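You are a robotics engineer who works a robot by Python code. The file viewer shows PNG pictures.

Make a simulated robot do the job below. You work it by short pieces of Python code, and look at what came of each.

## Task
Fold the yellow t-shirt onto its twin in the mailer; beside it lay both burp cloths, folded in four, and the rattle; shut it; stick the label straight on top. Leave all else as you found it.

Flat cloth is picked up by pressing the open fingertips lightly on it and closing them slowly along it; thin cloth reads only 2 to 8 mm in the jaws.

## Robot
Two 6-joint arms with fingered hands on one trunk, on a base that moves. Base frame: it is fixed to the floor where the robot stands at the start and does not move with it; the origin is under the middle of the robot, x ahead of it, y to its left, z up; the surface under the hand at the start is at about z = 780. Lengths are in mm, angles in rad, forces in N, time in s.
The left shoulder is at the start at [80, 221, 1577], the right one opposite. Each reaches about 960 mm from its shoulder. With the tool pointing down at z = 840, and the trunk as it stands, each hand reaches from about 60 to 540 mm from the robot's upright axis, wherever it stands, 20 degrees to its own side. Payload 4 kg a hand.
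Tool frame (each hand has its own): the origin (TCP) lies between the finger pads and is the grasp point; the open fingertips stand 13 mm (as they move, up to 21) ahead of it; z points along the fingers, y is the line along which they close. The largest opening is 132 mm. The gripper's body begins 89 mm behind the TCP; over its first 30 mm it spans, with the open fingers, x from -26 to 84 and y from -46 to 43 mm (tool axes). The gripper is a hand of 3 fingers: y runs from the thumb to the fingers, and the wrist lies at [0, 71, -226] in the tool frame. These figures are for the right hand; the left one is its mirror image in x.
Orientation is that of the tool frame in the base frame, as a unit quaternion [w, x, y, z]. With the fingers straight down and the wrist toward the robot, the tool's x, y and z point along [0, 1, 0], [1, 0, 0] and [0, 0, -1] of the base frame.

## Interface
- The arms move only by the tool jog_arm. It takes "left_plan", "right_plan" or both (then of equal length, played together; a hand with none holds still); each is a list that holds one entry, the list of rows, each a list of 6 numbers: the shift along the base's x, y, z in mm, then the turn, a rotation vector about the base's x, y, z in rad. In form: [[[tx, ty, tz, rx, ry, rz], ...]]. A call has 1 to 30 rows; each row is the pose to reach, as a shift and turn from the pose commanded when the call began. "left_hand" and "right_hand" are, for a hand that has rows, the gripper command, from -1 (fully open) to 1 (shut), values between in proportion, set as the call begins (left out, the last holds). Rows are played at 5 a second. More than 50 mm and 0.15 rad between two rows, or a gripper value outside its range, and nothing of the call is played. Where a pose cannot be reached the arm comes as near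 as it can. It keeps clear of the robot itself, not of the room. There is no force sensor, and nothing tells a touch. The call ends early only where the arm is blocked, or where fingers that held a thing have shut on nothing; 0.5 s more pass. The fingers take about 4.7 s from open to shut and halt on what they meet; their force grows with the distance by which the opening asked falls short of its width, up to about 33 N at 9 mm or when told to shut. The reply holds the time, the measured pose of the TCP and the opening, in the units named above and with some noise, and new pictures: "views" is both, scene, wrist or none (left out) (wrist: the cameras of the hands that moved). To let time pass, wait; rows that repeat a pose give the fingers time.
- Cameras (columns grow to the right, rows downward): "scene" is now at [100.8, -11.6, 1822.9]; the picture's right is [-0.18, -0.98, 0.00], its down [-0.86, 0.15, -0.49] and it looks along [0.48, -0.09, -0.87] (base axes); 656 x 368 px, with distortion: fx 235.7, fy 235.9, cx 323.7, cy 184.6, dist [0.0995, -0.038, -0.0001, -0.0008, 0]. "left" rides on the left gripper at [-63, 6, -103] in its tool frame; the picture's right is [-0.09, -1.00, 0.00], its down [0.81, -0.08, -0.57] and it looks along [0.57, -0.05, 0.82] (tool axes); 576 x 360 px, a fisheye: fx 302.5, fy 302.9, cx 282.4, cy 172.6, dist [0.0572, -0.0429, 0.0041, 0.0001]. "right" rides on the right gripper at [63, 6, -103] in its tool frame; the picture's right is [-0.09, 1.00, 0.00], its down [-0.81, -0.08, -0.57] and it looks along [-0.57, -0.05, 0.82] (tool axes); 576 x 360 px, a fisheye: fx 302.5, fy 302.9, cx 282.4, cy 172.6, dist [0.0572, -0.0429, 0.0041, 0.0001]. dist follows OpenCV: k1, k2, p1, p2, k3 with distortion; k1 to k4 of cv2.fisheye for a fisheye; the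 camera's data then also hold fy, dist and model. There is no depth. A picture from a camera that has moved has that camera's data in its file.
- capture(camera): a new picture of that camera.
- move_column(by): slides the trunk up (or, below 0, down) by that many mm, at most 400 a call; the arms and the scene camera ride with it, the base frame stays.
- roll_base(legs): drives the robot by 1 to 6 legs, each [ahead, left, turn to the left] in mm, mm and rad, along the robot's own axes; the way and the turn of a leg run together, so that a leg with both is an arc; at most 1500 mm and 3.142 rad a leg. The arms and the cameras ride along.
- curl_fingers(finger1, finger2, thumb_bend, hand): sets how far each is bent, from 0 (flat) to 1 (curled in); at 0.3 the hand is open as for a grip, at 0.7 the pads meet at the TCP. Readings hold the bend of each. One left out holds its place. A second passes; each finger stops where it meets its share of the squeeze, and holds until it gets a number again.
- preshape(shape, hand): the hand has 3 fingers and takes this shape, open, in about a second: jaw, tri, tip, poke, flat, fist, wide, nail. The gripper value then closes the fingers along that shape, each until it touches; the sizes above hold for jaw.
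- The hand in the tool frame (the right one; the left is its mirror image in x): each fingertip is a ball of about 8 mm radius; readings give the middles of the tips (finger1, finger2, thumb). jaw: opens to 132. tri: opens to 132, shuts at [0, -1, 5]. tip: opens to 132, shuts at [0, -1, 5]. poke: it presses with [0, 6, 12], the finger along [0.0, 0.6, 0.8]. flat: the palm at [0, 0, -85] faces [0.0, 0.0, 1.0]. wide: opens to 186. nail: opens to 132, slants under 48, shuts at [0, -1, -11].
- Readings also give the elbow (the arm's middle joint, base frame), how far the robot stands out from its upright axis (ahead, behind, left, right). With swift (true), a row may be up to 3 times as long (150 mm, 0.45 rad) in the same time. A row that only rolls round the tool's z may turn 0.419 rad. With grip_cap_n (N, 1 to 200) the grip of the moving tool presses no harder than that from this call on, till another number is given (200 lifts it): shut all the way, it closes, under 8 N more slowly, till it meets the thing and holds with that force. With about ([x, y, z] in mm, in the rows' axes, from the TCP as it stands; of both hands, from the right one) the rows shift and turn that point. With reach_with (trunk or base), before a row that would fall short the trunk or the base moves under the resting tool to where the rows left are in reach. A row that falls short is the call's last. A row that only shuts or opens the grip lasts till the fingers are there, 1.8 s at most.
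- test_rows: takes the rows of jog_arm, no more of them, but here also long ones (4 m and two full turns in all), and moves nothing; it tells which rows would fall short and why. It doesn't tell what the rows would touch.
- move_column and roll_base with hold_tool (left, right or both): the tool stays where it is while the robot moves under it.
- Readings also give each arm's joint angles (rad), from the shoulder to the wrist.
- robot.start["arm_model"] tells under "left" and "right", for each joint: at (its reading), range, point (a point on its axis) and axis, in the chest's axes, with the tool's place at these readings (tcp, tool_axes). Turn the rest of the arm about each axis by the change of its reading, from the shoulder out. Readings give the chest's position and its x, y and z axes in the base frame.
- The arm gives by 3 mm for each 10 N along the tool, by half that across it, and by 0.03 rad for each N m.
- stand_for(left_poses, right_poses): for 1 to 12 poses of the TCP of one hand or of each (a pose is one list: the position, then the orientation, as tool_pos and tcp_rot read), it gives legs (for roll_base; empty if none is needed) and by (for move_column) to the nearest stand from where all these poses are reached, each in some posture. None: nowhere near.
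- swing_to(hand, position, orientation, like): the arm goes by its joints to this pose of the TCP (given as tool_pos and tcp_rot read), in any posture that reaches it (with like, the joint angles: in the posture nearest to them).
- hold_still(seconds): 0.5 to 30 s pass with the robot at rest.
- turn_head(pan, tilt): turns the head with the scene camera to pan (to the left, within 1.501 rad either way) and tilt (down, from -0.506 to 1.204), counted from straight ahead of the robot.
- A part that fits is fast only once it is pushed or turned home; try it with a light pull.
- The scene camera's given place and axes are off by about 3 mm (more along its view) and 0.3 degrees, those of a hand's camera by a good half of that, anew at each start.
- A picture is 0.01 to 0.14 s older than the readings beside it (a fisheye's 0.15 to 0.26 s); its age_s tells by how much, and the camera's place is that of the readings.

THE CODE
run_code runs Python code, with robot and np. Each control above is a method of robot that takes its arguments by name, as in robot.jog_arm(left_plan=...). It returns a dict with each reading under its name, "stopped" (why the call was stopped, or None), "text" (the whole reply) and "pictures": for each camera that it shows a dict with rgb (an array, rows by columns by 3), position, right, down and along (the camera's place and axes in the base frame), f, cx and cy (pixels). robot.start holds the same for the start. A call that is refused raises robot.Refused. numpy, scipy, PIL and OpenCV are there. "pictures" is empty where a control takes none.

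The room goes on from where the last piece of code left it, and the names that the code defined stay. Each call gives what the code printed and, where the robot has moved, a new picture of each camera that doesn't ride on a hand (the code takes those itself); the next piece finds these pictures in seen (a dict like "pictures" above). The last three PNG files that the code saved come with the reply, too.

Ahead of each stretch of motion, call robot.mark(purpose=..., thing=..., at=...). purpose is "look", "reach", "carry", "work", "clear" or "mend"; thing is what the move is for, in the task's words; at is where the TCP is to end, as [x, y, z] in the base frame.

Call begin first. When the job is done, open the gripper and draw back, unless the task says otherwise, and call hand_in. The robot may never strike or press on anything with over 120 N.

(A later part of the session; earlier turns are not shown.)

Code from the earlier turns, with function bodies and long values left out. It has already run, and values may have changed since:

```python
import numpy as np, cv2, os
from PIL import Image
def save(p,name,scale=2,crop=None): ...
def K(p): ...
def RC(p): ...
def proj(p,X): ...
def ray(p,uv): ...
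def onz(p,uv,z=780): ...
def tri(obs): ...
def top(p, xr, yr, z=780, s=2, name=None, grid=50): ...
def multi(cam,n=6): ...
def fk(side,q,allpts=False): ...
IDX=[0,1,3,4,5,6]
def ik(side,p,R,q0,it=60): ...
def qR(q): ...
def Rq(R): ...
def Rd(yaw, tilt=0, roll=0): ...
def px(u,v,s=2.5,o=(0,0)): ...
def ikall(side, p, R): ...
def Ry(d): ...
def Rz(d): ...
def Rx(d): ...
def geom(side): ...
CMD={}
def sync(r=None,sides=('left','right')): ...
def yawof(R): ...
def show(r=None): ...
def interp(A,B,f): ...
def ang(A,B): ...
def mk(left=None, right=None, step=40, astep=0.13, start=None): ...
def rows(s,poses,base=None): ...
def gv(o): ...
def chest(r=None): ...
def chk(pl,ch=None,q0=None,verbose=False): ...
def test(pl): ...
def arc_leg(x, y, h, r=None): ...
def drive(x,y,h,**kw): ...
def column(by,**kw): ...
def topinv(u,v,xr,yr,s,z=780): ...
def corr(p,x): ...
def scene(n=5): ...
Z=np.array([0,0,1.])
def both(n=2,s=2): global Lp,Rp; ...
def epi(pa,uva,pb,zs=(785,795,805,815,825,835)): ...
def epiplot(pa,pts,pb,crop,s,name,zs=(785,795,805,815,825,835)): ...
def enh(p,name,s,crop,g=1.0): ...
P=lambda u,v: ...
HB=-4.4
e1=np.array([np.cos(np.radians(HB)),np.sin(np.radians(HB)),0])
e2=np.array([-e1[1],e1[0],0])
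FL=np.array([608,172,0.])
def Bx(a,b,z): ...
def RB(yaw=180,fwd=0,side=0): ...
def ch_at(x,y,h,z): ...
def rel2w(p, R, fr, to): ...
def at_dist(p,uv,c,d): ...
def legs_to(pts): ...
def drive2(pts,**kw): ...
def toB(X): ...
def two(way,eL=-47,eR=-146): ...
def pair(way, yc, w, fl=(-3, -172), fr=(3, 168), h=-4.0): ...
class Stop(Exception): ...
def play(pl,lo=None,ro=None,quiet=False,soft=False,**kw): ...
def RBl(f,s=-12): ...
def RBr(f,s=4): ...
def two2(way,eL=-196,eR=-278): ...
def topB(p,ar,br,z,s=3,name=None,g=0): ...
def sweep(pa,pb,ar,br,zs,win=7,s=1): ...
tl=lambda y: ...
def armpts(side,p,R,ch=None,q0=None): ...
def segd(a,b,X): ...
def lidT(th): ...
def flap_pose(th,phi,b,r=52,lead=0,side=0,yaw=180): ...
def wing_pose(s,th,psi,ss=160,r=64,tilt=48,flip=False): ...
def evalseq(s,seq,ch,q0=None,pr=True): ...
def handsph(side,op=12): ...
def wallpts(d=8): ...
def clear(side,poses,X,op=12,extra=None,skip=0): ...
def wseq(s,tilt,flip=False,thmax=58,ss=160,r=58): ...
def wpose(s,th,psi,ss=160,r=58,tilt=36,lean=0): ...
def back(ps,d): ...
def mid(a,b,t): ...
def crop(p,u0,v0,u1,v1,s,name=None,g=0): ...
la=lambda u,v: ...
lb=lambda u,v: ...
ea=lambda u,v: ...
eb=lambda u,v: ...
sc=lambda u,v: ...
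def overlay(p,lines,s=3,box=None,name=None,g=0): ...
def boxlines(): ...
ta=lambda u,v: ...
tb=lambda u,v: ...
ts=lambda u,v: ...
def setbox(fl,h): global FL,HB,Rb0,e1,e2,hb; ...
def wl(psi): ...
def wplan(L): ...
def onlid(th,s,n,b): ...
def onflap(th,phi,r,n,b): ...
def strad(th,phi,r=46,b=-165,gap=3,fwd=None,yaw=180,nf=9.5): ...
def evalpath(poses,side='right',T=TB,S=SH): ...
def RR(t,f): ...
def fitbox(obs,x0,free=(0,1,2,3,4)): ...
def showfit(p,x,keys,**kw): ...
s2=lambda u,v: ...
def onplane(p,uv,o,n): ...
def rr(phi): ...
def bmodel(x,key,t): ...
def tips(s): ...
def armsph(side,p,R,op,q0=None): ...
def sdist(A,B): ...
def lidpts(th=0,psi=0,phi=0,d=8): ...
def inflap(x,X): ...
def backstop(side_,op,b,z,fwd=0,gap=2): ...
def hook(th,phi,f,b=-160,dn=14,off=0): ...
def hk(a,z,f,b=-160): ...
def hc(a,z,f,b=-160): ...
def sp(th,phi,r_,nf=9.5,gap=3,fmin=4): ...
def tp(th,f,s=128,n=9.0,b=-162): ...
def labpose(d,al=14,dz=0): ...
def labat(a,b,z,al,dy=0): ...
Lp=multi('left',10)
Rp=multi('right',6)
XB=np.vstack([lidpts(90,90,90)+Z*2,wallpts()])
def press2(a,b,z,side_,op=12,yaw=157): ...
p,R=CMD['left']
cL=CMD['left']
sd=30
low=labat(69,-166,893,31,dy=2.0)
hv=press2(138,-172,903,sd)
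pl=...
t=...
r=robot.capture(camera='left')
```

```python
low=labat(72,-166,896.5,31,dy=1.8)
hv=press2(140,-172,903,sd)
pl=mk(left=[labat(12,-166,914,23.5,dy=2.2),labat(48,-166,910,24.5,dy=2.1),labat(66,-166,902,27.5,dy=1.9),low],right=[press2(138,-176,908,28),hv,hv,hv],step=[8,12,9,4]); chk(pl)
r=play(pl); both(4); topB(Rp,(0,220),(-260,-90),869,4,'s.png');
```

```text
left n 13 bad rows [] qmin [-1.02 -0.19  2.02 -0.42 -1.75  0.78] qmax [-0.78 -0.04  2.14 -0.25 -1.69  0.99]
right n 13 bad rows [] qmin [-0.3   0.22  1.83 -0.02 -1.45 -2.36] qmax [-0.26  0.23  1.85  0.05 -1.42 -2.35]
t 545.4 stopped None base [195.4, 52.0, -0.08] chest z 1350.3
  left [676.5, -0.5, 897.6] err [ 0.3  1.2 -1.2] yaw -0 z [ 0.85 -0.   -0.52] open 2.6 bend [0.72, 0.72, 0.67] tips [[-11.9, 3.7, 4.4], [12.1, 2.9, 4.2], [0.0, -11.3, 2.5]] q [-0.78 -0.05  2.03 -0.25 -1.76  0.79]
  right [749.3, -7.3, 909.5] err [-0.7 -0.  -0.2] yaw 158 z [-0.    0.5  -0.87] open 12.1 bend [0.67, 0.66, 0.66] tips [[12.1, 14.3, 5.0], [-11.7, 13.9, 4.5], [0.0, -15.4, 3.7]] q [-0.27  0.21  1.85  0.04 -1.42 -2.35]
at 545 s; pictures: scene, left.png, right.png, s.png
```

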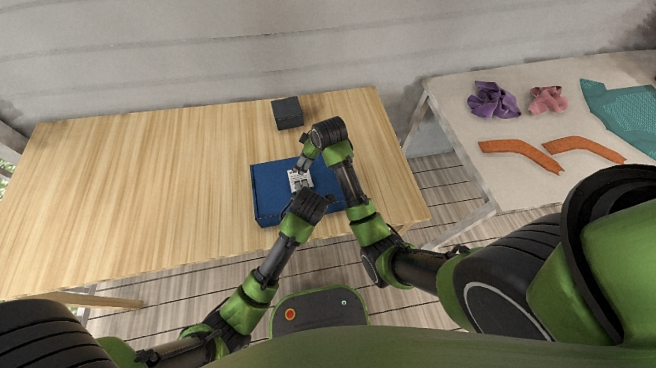

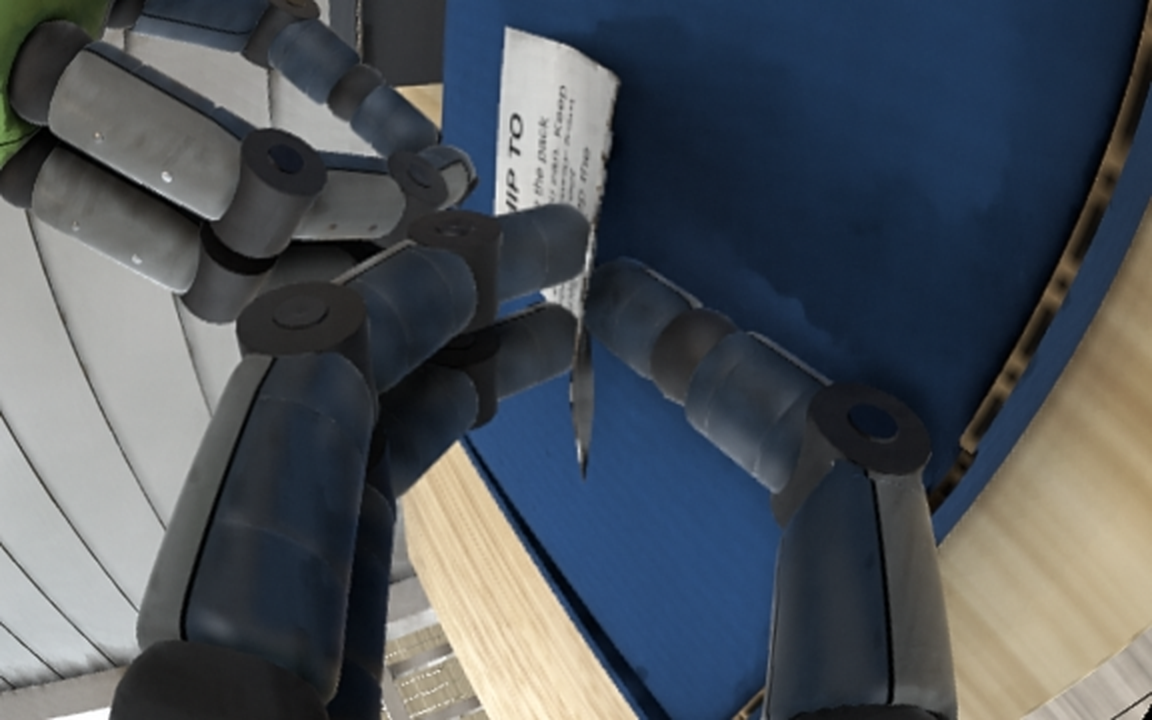

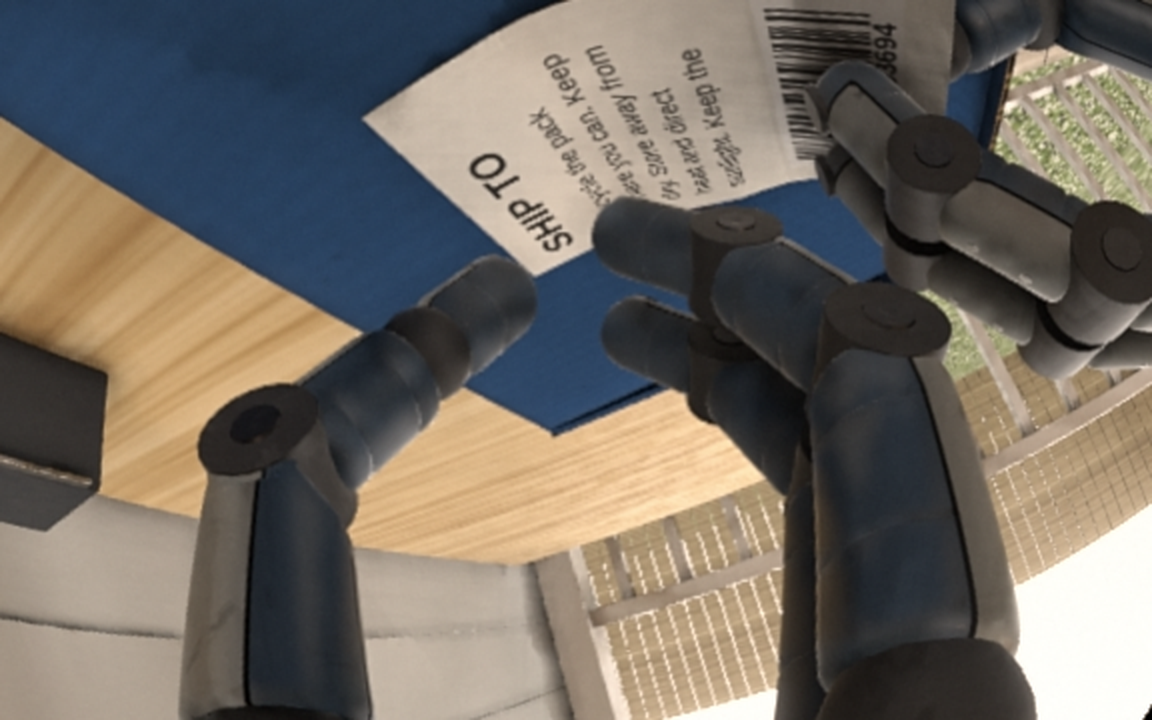

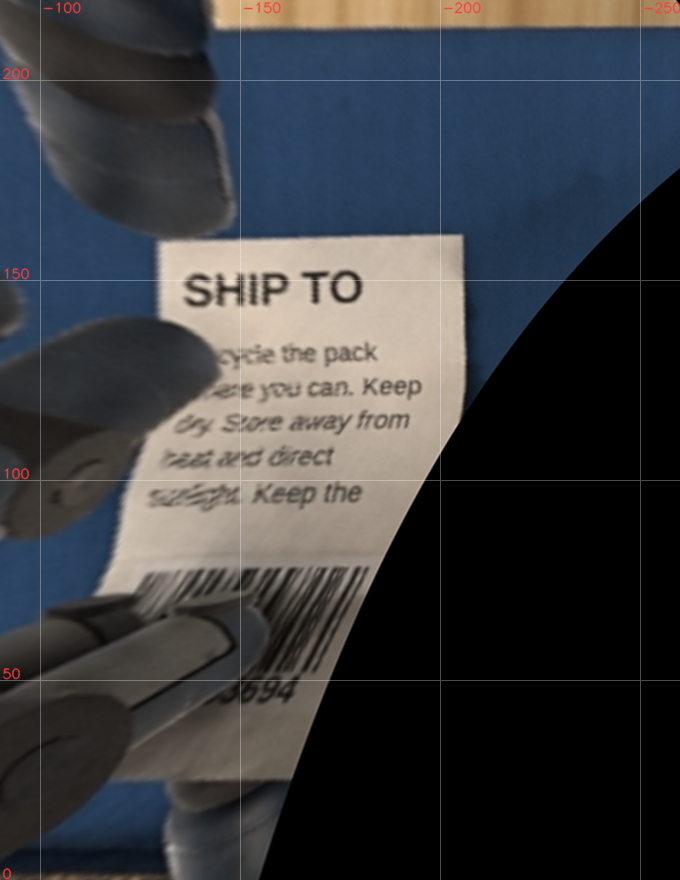

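```python
robot.mark(purpose='work',thing="label, pressed onto the lid",at=press2(138,-167,876,sd)[0].round().tolist())
r=robot.curl_fingers(finger1=0.655,finger2=0.655,hand='left'); print(r['left_fingertips'],r['left_opening'],r['stopped'])
Lb0=multi('left',3)
seq=[press2(a,b,z,sd) for a,b,z in [(139,-169,893),(138,-167,885),(138,-167,879),(138,-167,876),(138,-167,874.5)]]
r=play({'right':seq+[seq[-1]]*6}); print(toB(tips('right')).round(1)); Lb1=multi('left',3); Rb1=multi('right',3)
r=play({'right':[press2(a,b,z,sd) for a,b,z in [(138,-167,880),(138,-170,886),(138,-178,889)]]}); both(3)
Image.fromarray(np.hstack([crop(x,220,0,340,250,4) for x in (Lb0,Lb1,Lp)])).save('left.png')
Image.fromarray(np.hstack([topB(x,(60,180),(-230,-110),869,5) for x in (Rb1,Rp)])).save('s.png')
```

```text
[[-12.0, 11.8, 4.9], [12.3, 11.8, 4.5], [0.0, -11.3, 2.5]] 11.0 None
t 549.1 stopped None base [195.3, 52.0, -0.08] chest z 1350.4
  left [676.1, -0.9, 897.8] err [-0.1  0.8 -1. ] yaw 0 z [ 0.85  0.   -0.52] open 12.3 bend [0.67, 0.67, 0.68] tips [[-11.7, 13.8, 4.7], [12.1, 12.8, 5.7], [0.0, -11.3, 2.5]] q [-0.78 -0.05  2.03 -0.25 -1.76  0.78]
  right [749.3, -2.3, 886.9] err [ 1.2 -0.1  5.7] yaw 158 z [ 0.    0.5  -0.87] open 11.9 bend [0.67, 0.66, 0.67] tips [[12.1, 14.3, 5.0], [-11.7, 13.9, 4.5], [0.5, -13.3, 3.9]] q [-0.28  0.19  1.81  0.04 -1.35 -2.34]
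[[ 123.3 -166.8  880. ]
 [ 132.8 -148.1  891.2]
 [ 153.2 -167.1  880.6]]
t 550.2 stopped None base [195.4, 52.0, -0.08] chest z 1350.3
  left [676.4, -0.8, 898.0] err [ 0.2  0.9 -0.8] yaw 0 z [ 0.85  0.   -0.52] open 12.3 bend [0.67, 0.67, 0.68] tips [[-11.7, 13.8, 4.7], [12.1, 12.8, 5.7], [0.0, -11.3, 2.5]] q [-0.78 -0.05  2.03 -0.25 -1.76  0.79]
  right [747.3, -13.2, 895.6] err [-0.5  0.  -0.1] yaw 158 z [-0.    0.5  -0.87] open 12.5 bend [0.67, 0.66, 0.66] tips [[12.1, 14.3, 5.0], [-11.7, 13.9, 4.5], [0.0, -17.9, 4.5]] q [-0.26  0.19  1.84  0.05 -1.39 -2.36]
at 550 s; pictures: scene, right.png, left.png, s.png
```

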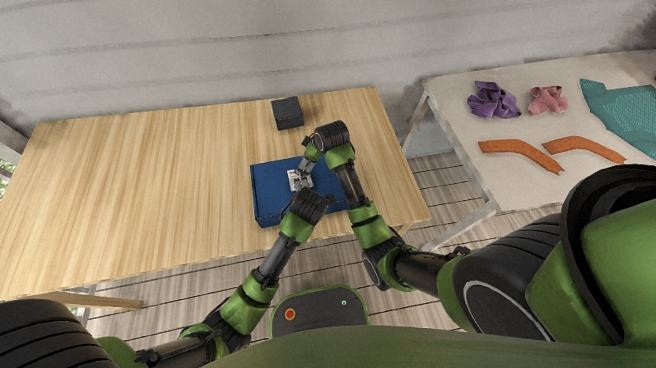

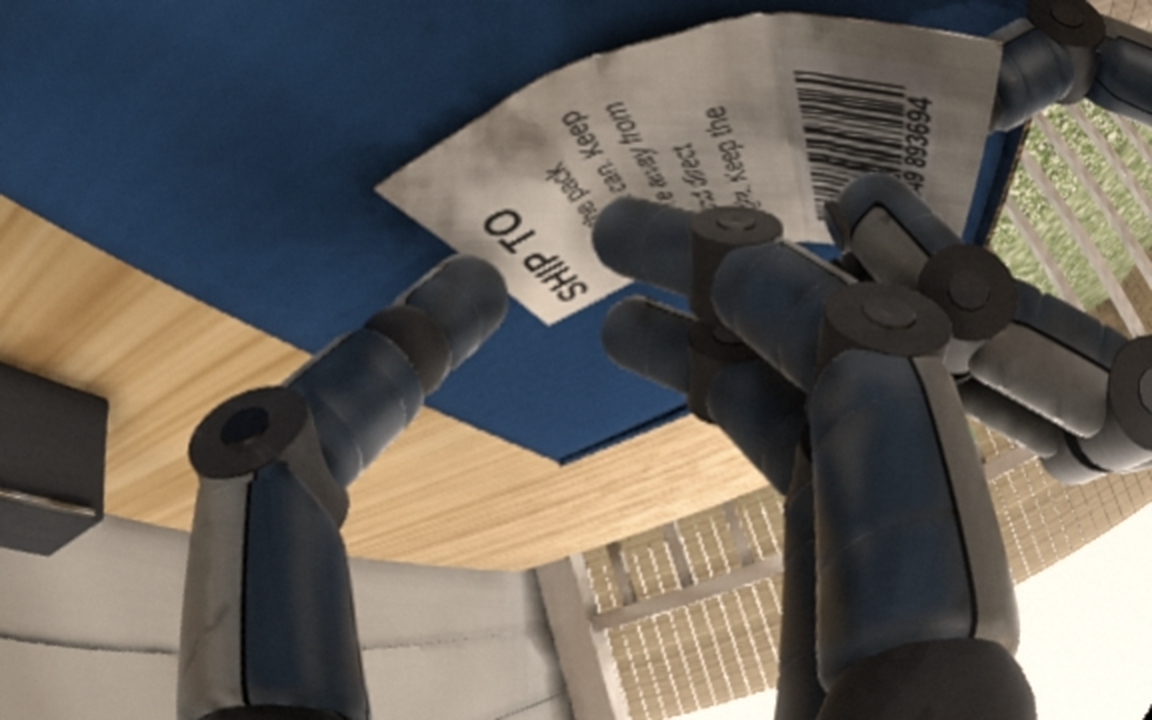

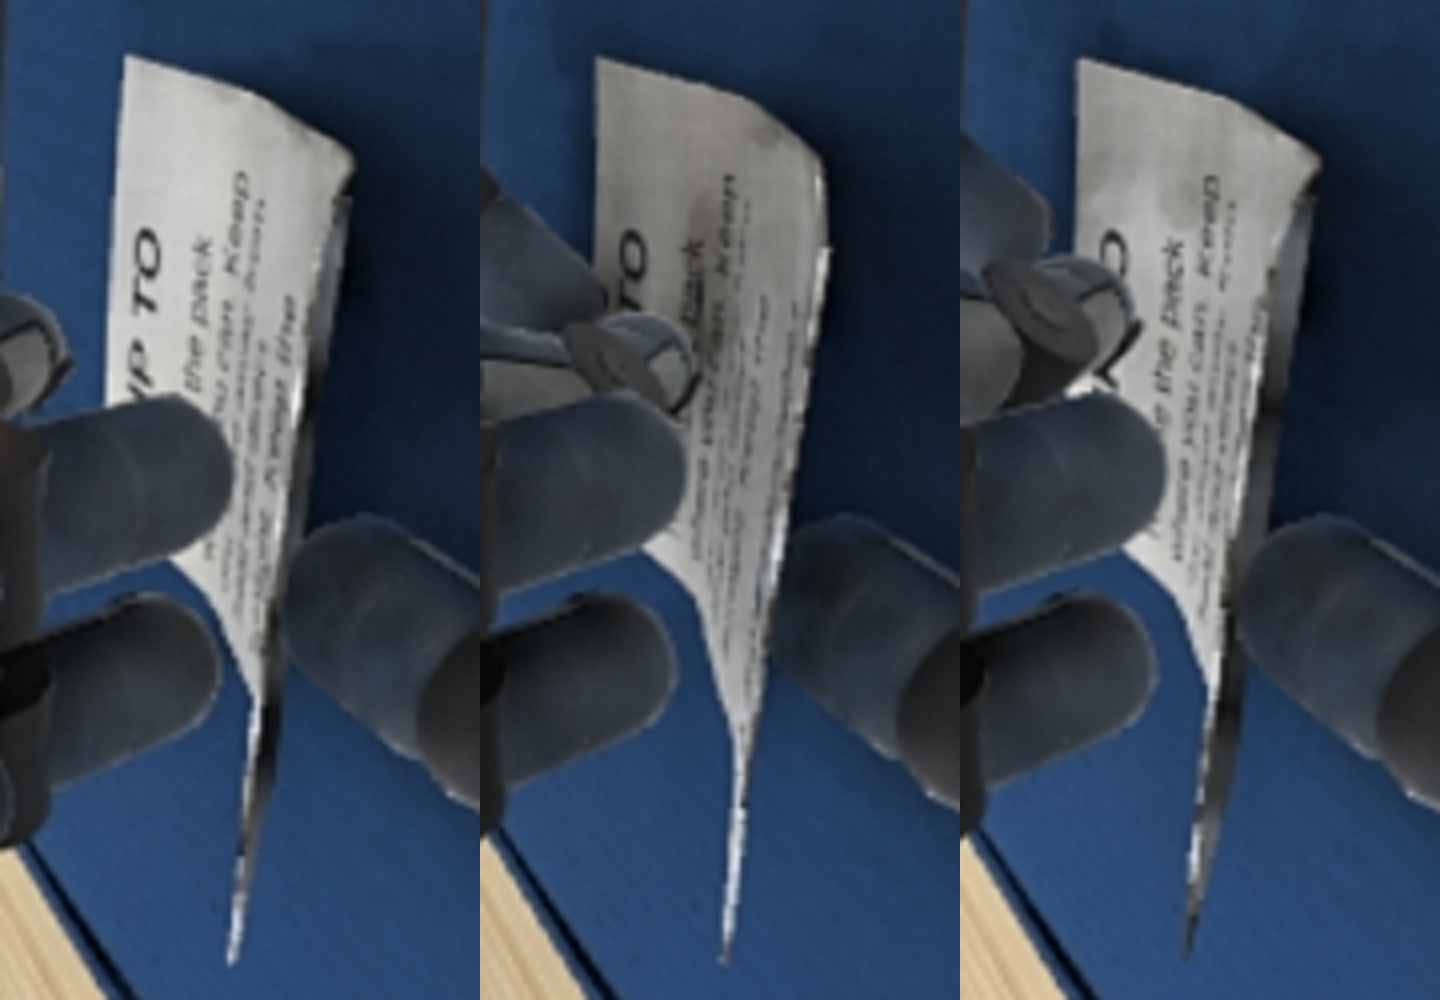

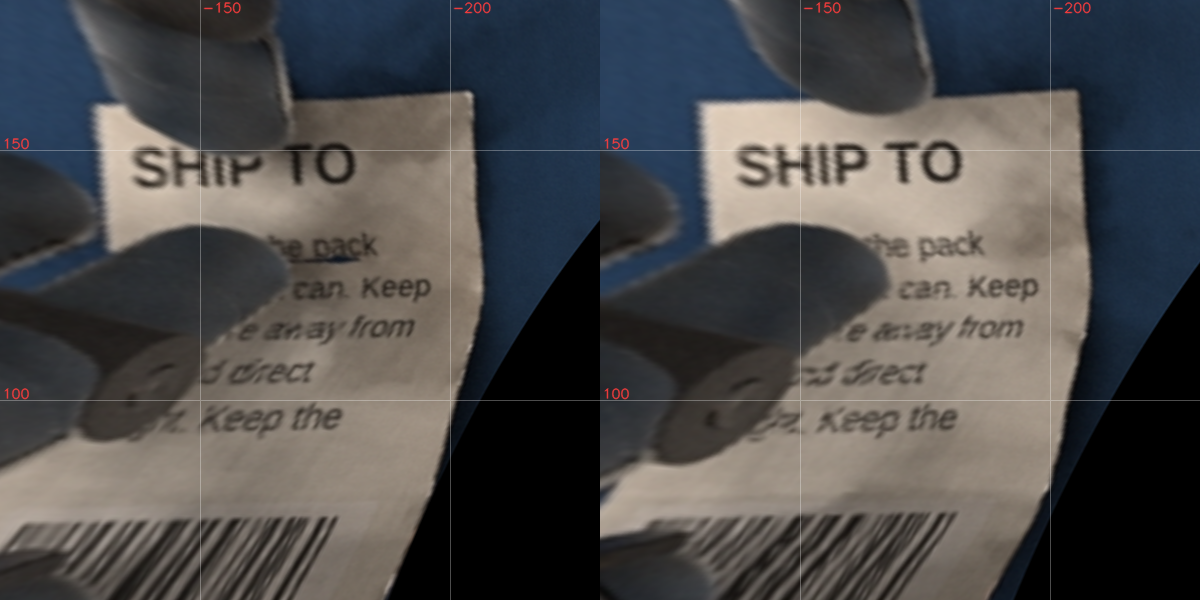

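```python
def dab(a,b,hold=3,f=None,zt=875,zu=886):
    f=f or (lambda a,b,z:press2(a,b,z,sd))
    return [f(a,b,zu),f(a,b,879.5),f(a,b,zt)]+[f(a,b,zt)]*hold
F=lambda a,b,z:press2(a,b,z,sd)
seq=dab(137,-192)+[F(137,-192,884),F(137,-167,888)]+dab(137,-142)+[F(137,-142,884),F(130,-154,889)]+dab(124,-167,zu=888)
test({'right':seq})
r=play({'right':seq}); both(3); print(toB(tips('right')).round(1)); topB(Rp,(40,200),(-240,-100),869,5,'s.png');
```

```text
every row is in reach
right fingertips at the last pose, as now bent (base frame): [[716.0, -4.0, 875.0], [726.0, 15.0, 886.0], [750.0, -5.0, 874.0]]
t 555.2 stopped None base [195.4, 52.0, -0.08] chest z 1350.3
  left [675.0, -0.9, 896.6] err [-1.2  0.8 -2.2] yaw -0 z [ 0.86 -0.01 -0.51] open 4.6 bend [0.72, 0.67, 0.67] tips [[-12.1, 3.5, 1.2], [12.5, 12.6, 5.2], [-0.6, -13.4, 3.6]] q [-0.78 -0.06  2.03 -0.26 -1.75  0.78]
  right [736.1, -2.0, 887.2] err [ 2.  -0.2  5.5] yaw 159 z [-0.01  0.5  -0.86] open 12.3 bend [0.67, 0.66, 0.66] tips [[11.9, 12.3, 5.0], [-11.7, 13.9, 4.5], [0.3, -13.9, 3.8]] q [-0.28  0.17  1.84  0.04 -1.38 -2.34]
[[ 111.9 -167.5  880.2]
 [ 119.7 -148.3  891.6]
 [ 140.5 -167.3  880.7]]
at 555 s; pictures: scene, left.png, right.png, s.png
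```

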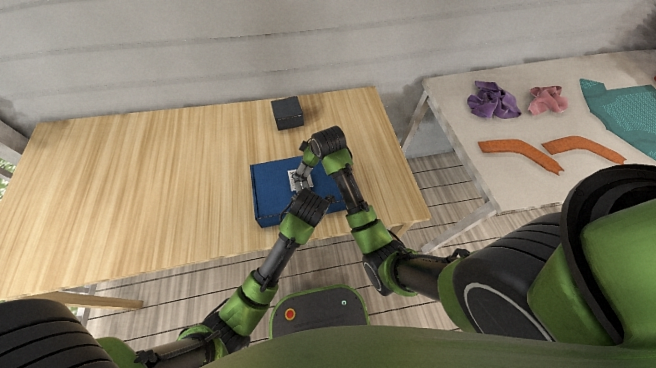

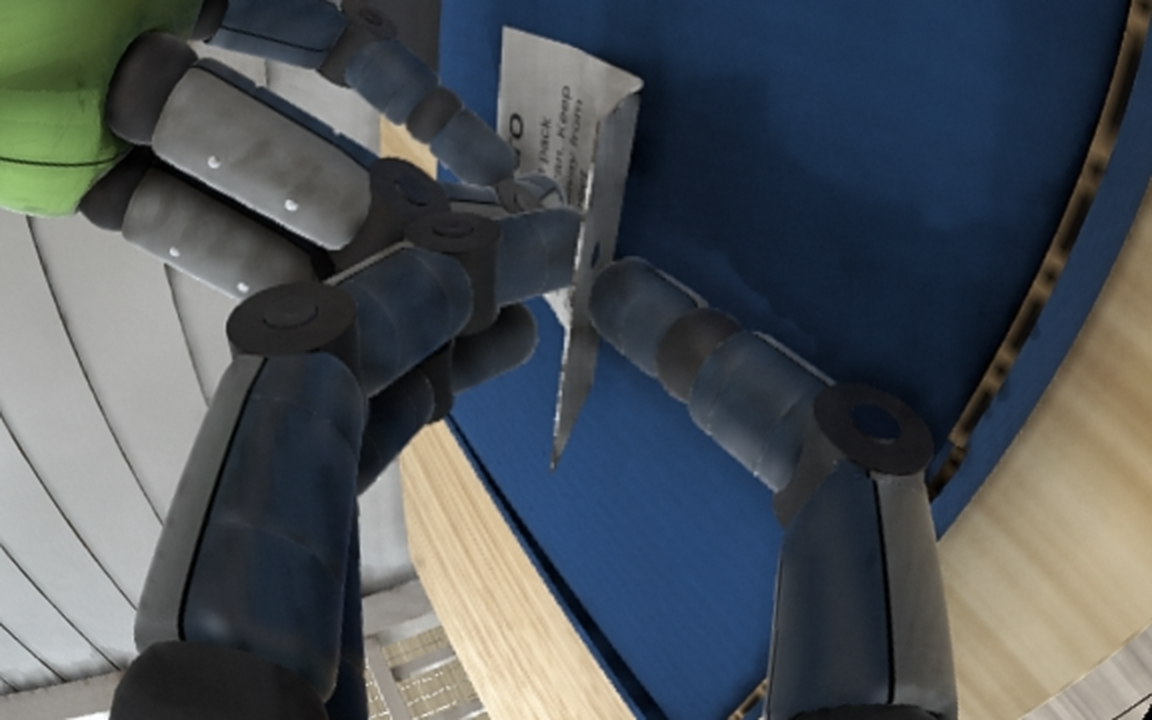

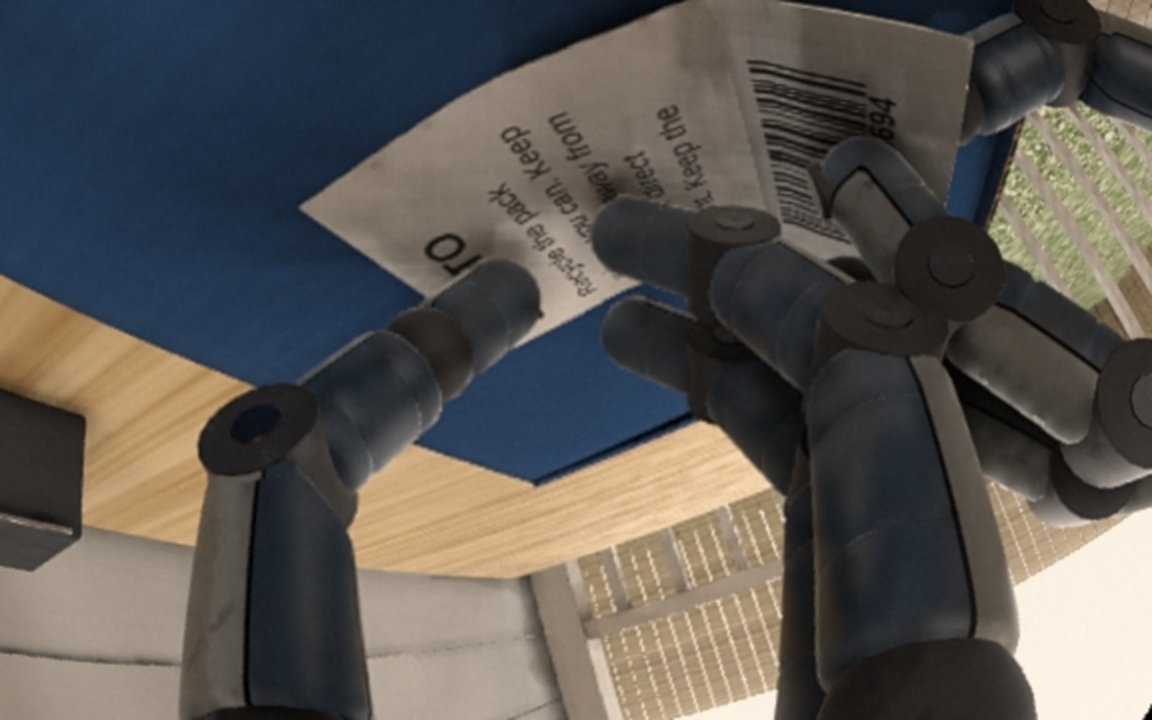

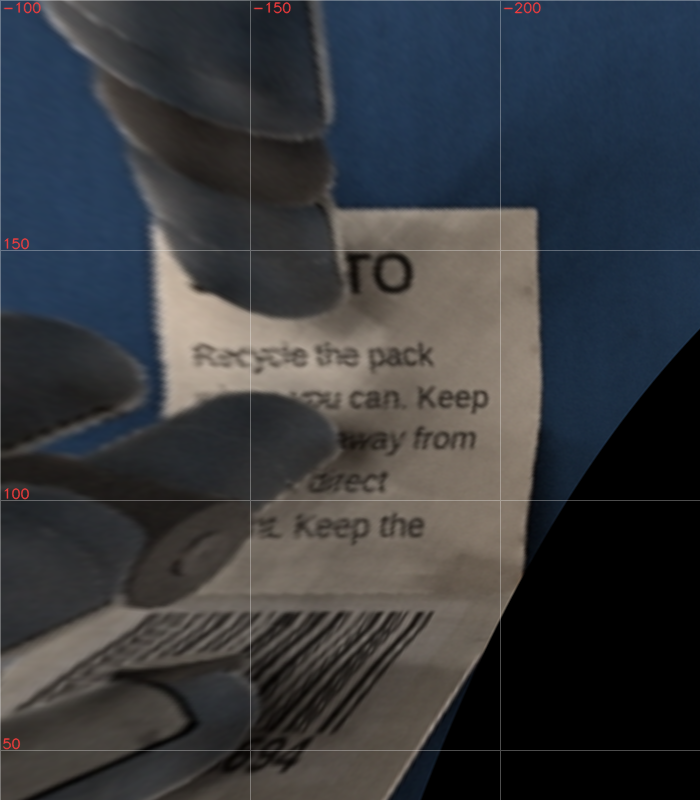

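```python
p,R=CMD['left']
robot.mark(purpose='clear',thing="label",at=(p-e1*70+Z*14).round().tolist())
r=play({'left':[(p-e1*d+Z*h,R) for d,h in [(3,0.5),(6,1),(9,1),(12,1)]]},soft=True); both(3); topB(Rp,(40,200),(-240,-100),869,5,'s.png');
```

```text
t 556.6 stopped None base [195.4, 52.0, -0.08] chest z 1350.3
  left [666.2, -0.3, 898.2] err [ 2.   1.  -1.6] yaw -0 z [ 0.86 -0.   -0.51] open 11.9 bend [0.69, 0.67, 0.67] tips [[-12.1, 11.3, 5.0], [12.5, 12.6, 5.2], [0.3, -13.6, 4.1]] q [-0.8  -0.07  2.05 -0.26 -1.76  0.81]
  right [734.8, -2.3, 887.2] err [ 0.7 -0.5  5.5] yaw 159 z [-0.01  0.5  -0.86] open 13.4 bend [0.65, 0.66, 0.66] tips [[11.3, 16.3, 5.5], [-11.7, 13.9, 4.5], [0.3, -13.9, 3.8]] q [-0.29  0.16  1.85  0.03 -1.37 -2.34]
at 557 s; pictures: scene, left.png, right.png, s.png
```

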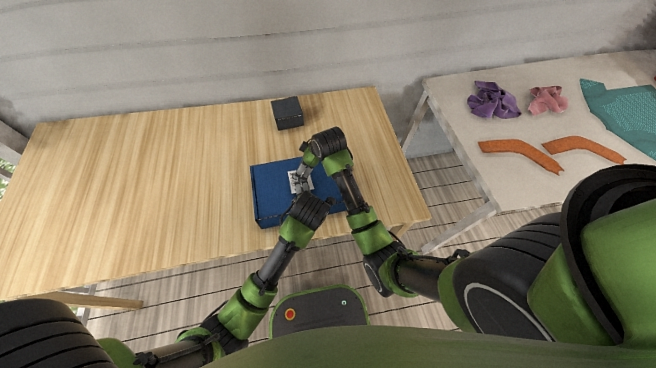

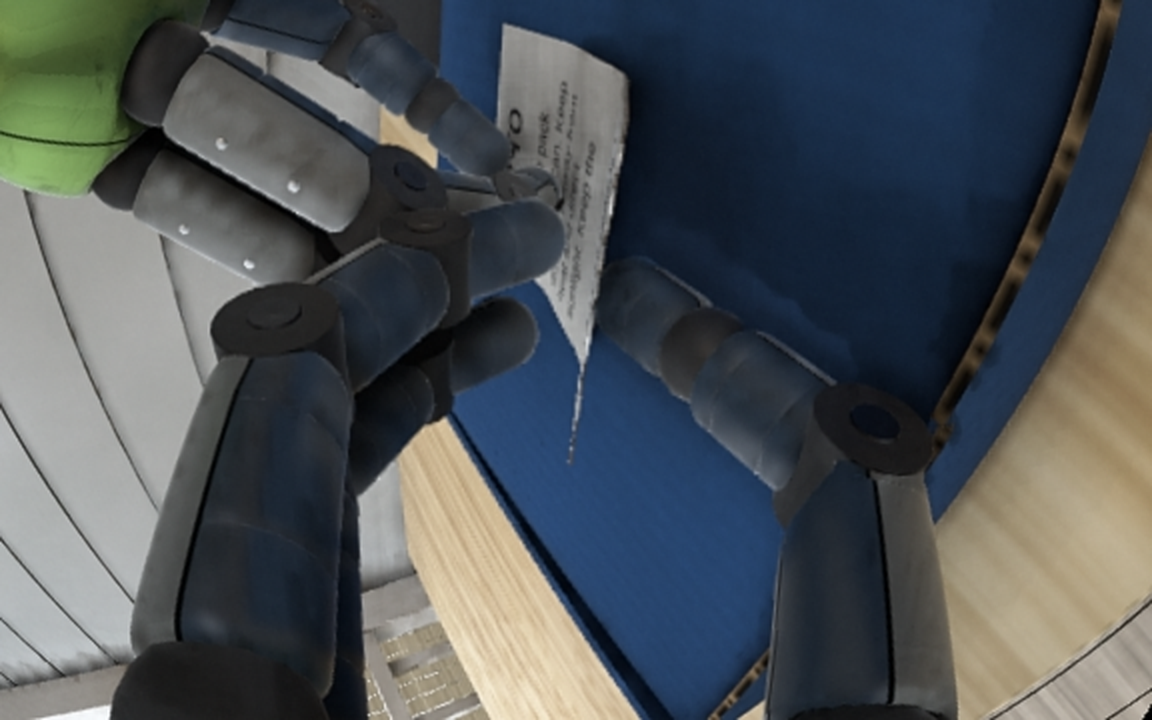

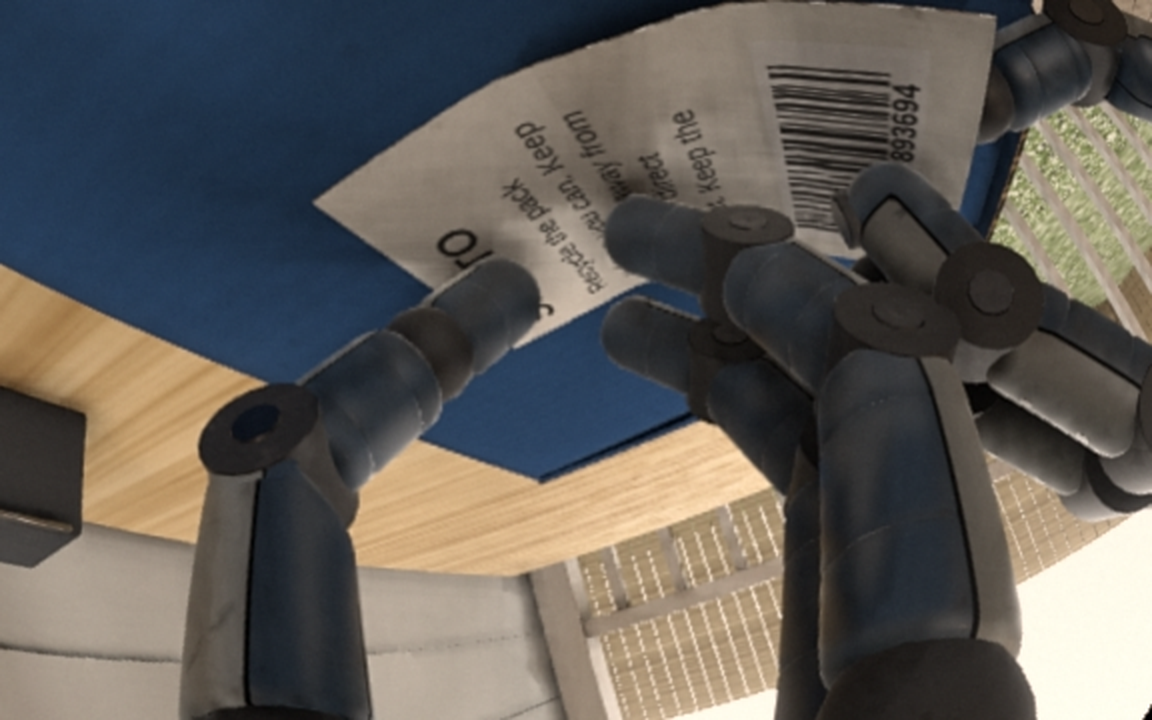

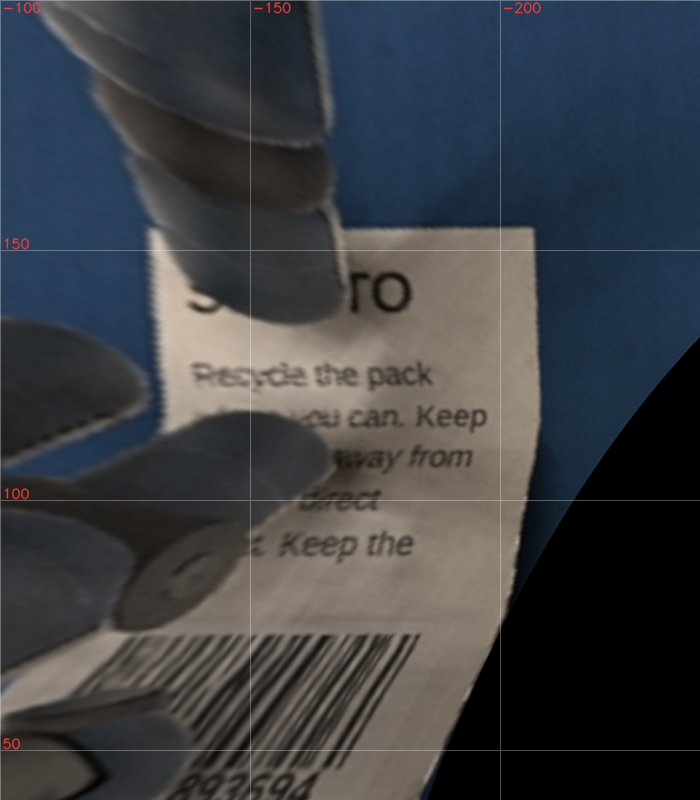

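```python
Rp=multi('right',6); Lp=multi('left',6)
Image.fromarray(np.hstack([topB(x,(100,225),(-240,-120),869,6) for x in (Rb1,Rp)])).save('s.png')
crop(Lp,240,90,360,250,7,'left.png',g=1)
for nm,p_ in (('before',Lb1),('now',Lp)):
    im=topB(p_,(-20,30),(-260,-200),868,8); Image.fromarray(im).save(nm+'.png')
Image.fromarray(np.hstack([np.array(Image.open(n+'.png')) for n in ('before','now')])).save('t.png')
import os; os.remove('before.png'); os.remove('now.png')
```

```text
at 557 s; pictures: s.png, left.png, t.png
```

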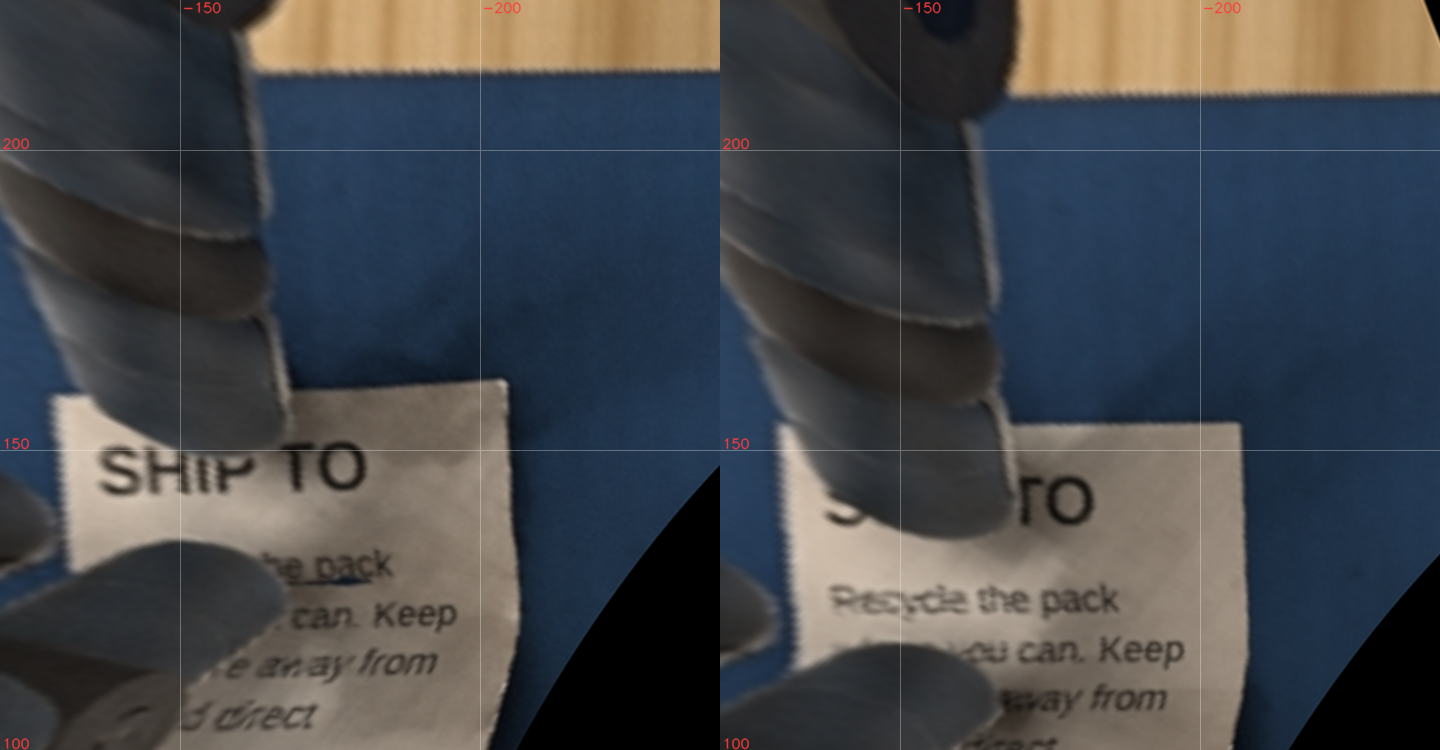

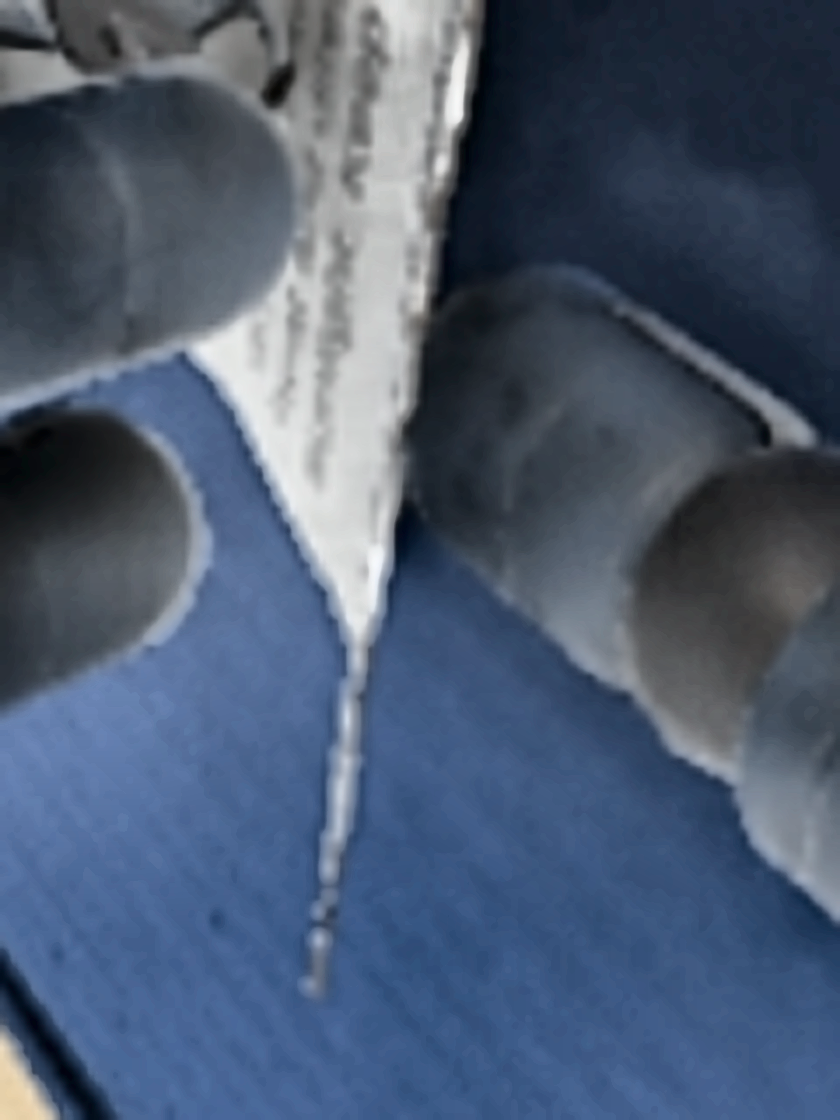

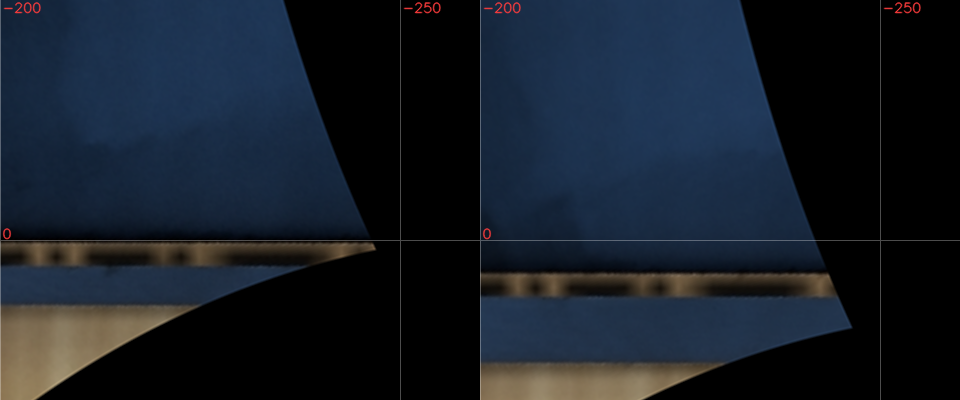

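```python
setbox((FL-e1*3.9)[:2],HB)
print(toB(tips('left')).round(1),toB(tips('right')).round(1))
TH=np.array([0,-13.6,4.0])
def thp(a,z,al,dy=1.8,b=-166.5,side_=0,th=None):
    R=Rz(HB+dy)@Rx(side_)@Ry(-(90-al))@Rd(0); return Bx(a,b,z)-R@(TH if th is None else th),R
seq=[thp(60,886,al) for al in np.arange(31,100,6)]
Q=chk({'left':seq}); print(np.round(Q['left'][:,IDX],2))
for al,(p,R) in zip(np.arange(31,100,6),seq): print(al,toB(p+R@np.array([12,12.6,5])).round(1),toB(p+R@np.array([12,30,5])).round(1))
```

```text
[[  72.4 -176.8  905.3]
 [  72.5 -152.2  906.3]
 [  58.5 -164.9  884.4]] [[ 111.  -165.8  880.8]
 [ 122.2 -148.6  891.6]
 [ 143.2 -167.7  880.8]]
left n 12 bad rows [3, 4, 5, 6, 7, 8, 9, 10, 11] qmin [-0.8  -0.06  1.4  -0.26 -2.01  0.74] qmax [-0.38  0.54  2.04  0.68 -1.76  0.93]
[[-0.8  -0.06  2.04 -0.26 -1.76  0.8 ]
 [-0.75 -0.01  2.03 -0.17 -1.87  0.77]
 [-0.71  0.04  2.01 -0.09 -1.97  0.75]
 [-0.66  0.1   1.98 -0.01 -2.01  0.74]
 [-0.62  0.15  1.95  0.07 -2.01  0.74]
 [-0.58  0.21  1.9   0.15 -2.01  0.75]
 [-0.55  0.26  1.85  0.24 -2.01  0.77]
 [-0.51  0.32  1.79  0.33 -2.01  0.8 ]
 [-0.47  0.37  1.71  0.43 -2.01  0.84]
 [-0.44  0.43  1.62  0.52 -2.01  0.87]
 [-0.41  0.48  1.52  0.6  -2.01  0.9 ]
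 [-0.38  0.54  1.4   0.68 -2.01  0.93]]
31 [[  74.  -154.1  907.9]] [[  82.9 -153.8  922.9]]
37 [[  76.2 -154.   906.3]] [[  86.6 -153.7  920.2]]
43 [[  78.2 -153.9  904.5]] [[  90.1 -153.5  917.2]]
49 [[  80.  -153.9  902.4]] [[  93.2 -153.5  913.8]]
55 [[  81.6 -153.8  900.2]] [[  95.9 -153.4  910.2]]
61 [[  83.  -153.8  897.8]] [[  98.2 -153.3  906.3]]
67 [[  84.1 -153.7  895.3]] [[ 100.1 -153.2  902.1]]
73 [[  85.  -153.7  892.7]] [[ 101.6 -153.2  897.8]]
79 [[  85.5 -153.7  890. ]] [[ 102.6 -153.2  893.3]]
85 [[  85.8 -153.7  887.3]] [[ 103.1 -153.1  888.8]]
91 [[  85.8 -153.7  884.5]] [[ 103.2 -153.1  884.2]]
97 [[  85.5 -153.7  881.8]] [[ 102.8 -153.2  879.7]]
at 557 s; pictures: none, as the robot has not moved
```

```python
c0,Rc_=chest()
seq=[thp(61.5-6.5*(al-31)/67,884.5,al) for al in np.r_[np.arange(31,98,6),98]]
for dz in (100,150,200,250):
    print(dz); Q=chk({'left':seq},ch=(c0+Z*dz,Rc_)); print(np.round(Q['left'][[0,-1]][:,IDX],2))
for sd_ in (-20,-35):
    seq2=[thp(61.5-6.5*(al-31)/67,884.5,al,side_=sd_*min(1,(al-31)/30)) for al in np.r_[np.arange(31,98,6),98]]
    for dz in (0,100): print('side',sd_,dz); Q=chk({'left':seq2},ch=(c0+Z*dz,Rc_))
```

```text
100
left n 13 bad rows [6, 7, 8, 9, 10, 11, 12] qmin [-0.79 -0.09  1.09 -0.25 -2.01  0.69] qmax [-0.41  0.5   1.78  0.49 -1.47  0.87]
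[[-0.79 -0.09  1.78 -0.25 -1.47  0.87]
 [-0.41  0.5   1.09  0.49 -2.01  0.69]]
150
left n 13 bad rows [8, 9, 10, 11, 12] qmin [-0.79 -0.09  0.87 -0.26 -2.01  0.59] qmax [-0.42  0.53  1.64  0.43 -1.33  0.91]
[[-0.79 -0.09  1.62 -0.26 -1.33  0.91]
 [-0.42  0.53  0.87  0.43 -2.01  0.59]]
200
left n 13 bad rows [] qmin [-0.79 -0.06  0.5  -0.27 -1.93  0.48] qmax [-0.42  0.65  1.47  0.39 -1.18  0.95]
[[-0.79 -0.06  1.44 -0.27 -1.18  0.95]
 [-0.42  0.65  0.5   0.39 -1.9   0.48]]
250
left n 13 bad rows [11, 12] qmin [-0.79 -0.    0.28 -0.29 -1.76  0.42] qmax [-0.42  0.69  1.27  0.36 -1.03  1.  ]
[[-0.79 -0.    1.23 -0.29 -1.03  1.  ]
 [-0.42  0.67  0.33  0.36 -1.76  0.42]]
side -20 0
left n 13 bad rows [5, 6, 7, 8, 9, 10, 11, 12] qmin [-0.79 -0.05  1.49 -0.25 -2.01  0.68] qmax [-0.26  0.42  2.07  0.89 -1.76  0.8 ]
side -20 100
left n 13 bad rows [8, 9, 10, 11, 12] qmin [-0.79 -0.09  1.21 -0.25 -2.01  0.47] qmax [-0.29  0.4   1.83  0.67 -1.47  0.87]
side -35 0
left n 13 bad rows [7, 8, 9, 10, 11, 12] qmin [-0.79 -0.06  1.49 -0.25 -2.01  0.56] qmax [-0.17  0.36  2.1   1.01 -1.76  0.8 ]
side -35 100
left n 13 bad rows [9, 10, 11, 12] qmin [-0.79 -0.11  1.19 -0.25 -2.01  0.26] qmax [-0.2   0.35  1.86  0.79 -1.47  0.87]
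at 557 s; pictures: none, as the robot has not moved
```

```python
robot.mark(purpose='clear',thing="label",at=Bx(130,-330,930).round().tolist())
cL=CMD['left']; cR=CMD['right']
l1=(cL[0]+e1*4.5+Z*0.5,cL[1])
pl=mk(left=[(cL[0]+e1*3,None),l1,l1],right=[(cR[0]+Z*6+e1*1,None),(cR[0]+Z*22-e2*20+e1*10,None),(Bx(130,-330,930),RB(160,4,10))],step=[3,14,40]); chk(pl)
r=play(pl); La_=multi('left',3)
robot.mark(purpose='mend',thing="label, to be peeled off the thumb",at=seq[-1][0].round().tolist())
r=column(215,hold_tool='left'); print(r['text'][:300]); both(3); print(toB(tips('left')).round(1))
Image.fromarray(np.hstack([crop(x,200,0,420,260,3) for x in (La_,Lp)])).save('left.png')
```

```text
left n 9 bad rows [] qmin [-0.8  -0.06  2.04 -0.26 -1.76  0.8 ] qmax [-0.79 -0.05  2.04 -0.26 -1.76  0.8 ]
right n 9 bad rows [] qmin [-0.28  0.14  1.83 -0.11 -1.47 -2.72] qmax [-0.07  0.2   2.04  0.06 -1.36 -2.34]
t 559.1 stopped None base [195.4, 52.0, -0.08] chest z 1350.3
  left [669.0, -1.4, 899.4] err [ 0.3  0.1 -0.9] yaw 0 z [ 0.86 -0.   -0.52] open 14.5 bend [0.65, 0.65, 0.68] tips [[-12.2, 15.5, 5.1], [11.6, 15.5, 5.5], [-0.2, -10.5, 3.6]] q [-0.8  -0.06  2.05 -0.26 -1.76  0.8 ]
  right [728.7, -167.4, 930.8] err [-0.1 -0.   0.8] yaw 158 z [ 0.08  0.17 -0.98] open 11.2 bend [0.66, 0.66, 0.67] tips [[12.0, 13.8, 6.3], [-11.7, 13.9, 4.5], [-0.3, -14.6, 3.8]] q [-0.07  0.13  2.06 -0.11 -1.47 -2.72]
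t 562.8 stopped None base [195.4, 52.0, -0.08] chest z 1564.5
  left [669.4, -1.2, 899.0] err [0. 0. 0.] yaw -0 z [ 0.86 -0.   -0.51] open 14.5 bend [0.65, 0.65, 0.68] tips [[-12.2, 15.5, 5.1], [11.6, 15.5, 5.5], [-0.2, -10.5, 3.6]] q [-0.8  -0.06  1.4  -0.28 -1.14  0.97]
  right [728.4, -167.5, 1144.7] err [0. 0. 0.] yaw 158 z [ 0.08  0.17 -0.98] open 11.2 bend [0.66, 0.66, 0.67] tips [[12.0, 13.8, 6.3], [-11.7, 13.9, 4.5], [-0.3, -14.6, 3.8]] q [-0.07  0.13  2.06 -0.11 -1.47 -2.72]
time: 562.8
left_tool_pos: [669.4, -1.2, 899.0]
left_tcp_rot: [0.35, 0.616, 0.614, 0.348]
left_opening: 14.5
left_shape: fingers
left_bend: [0.65, 0.65, 0.68]
left_fingertips: [[-12.2, 15.5, 5.1], [11.6, 15.5, 5.5], [-0.2, -10.5, 3.6]]
left_joint angles: [-0.799, -0.056, 0.0, 1.405, -0.279, -1.145, 
[[  77.9 -177.7  909.7]
 [  77.5 -153.9  909.5]
 [  62.9 -166.1  888.1]]
at 563 s; pictures: scene, right.png, left.png
```

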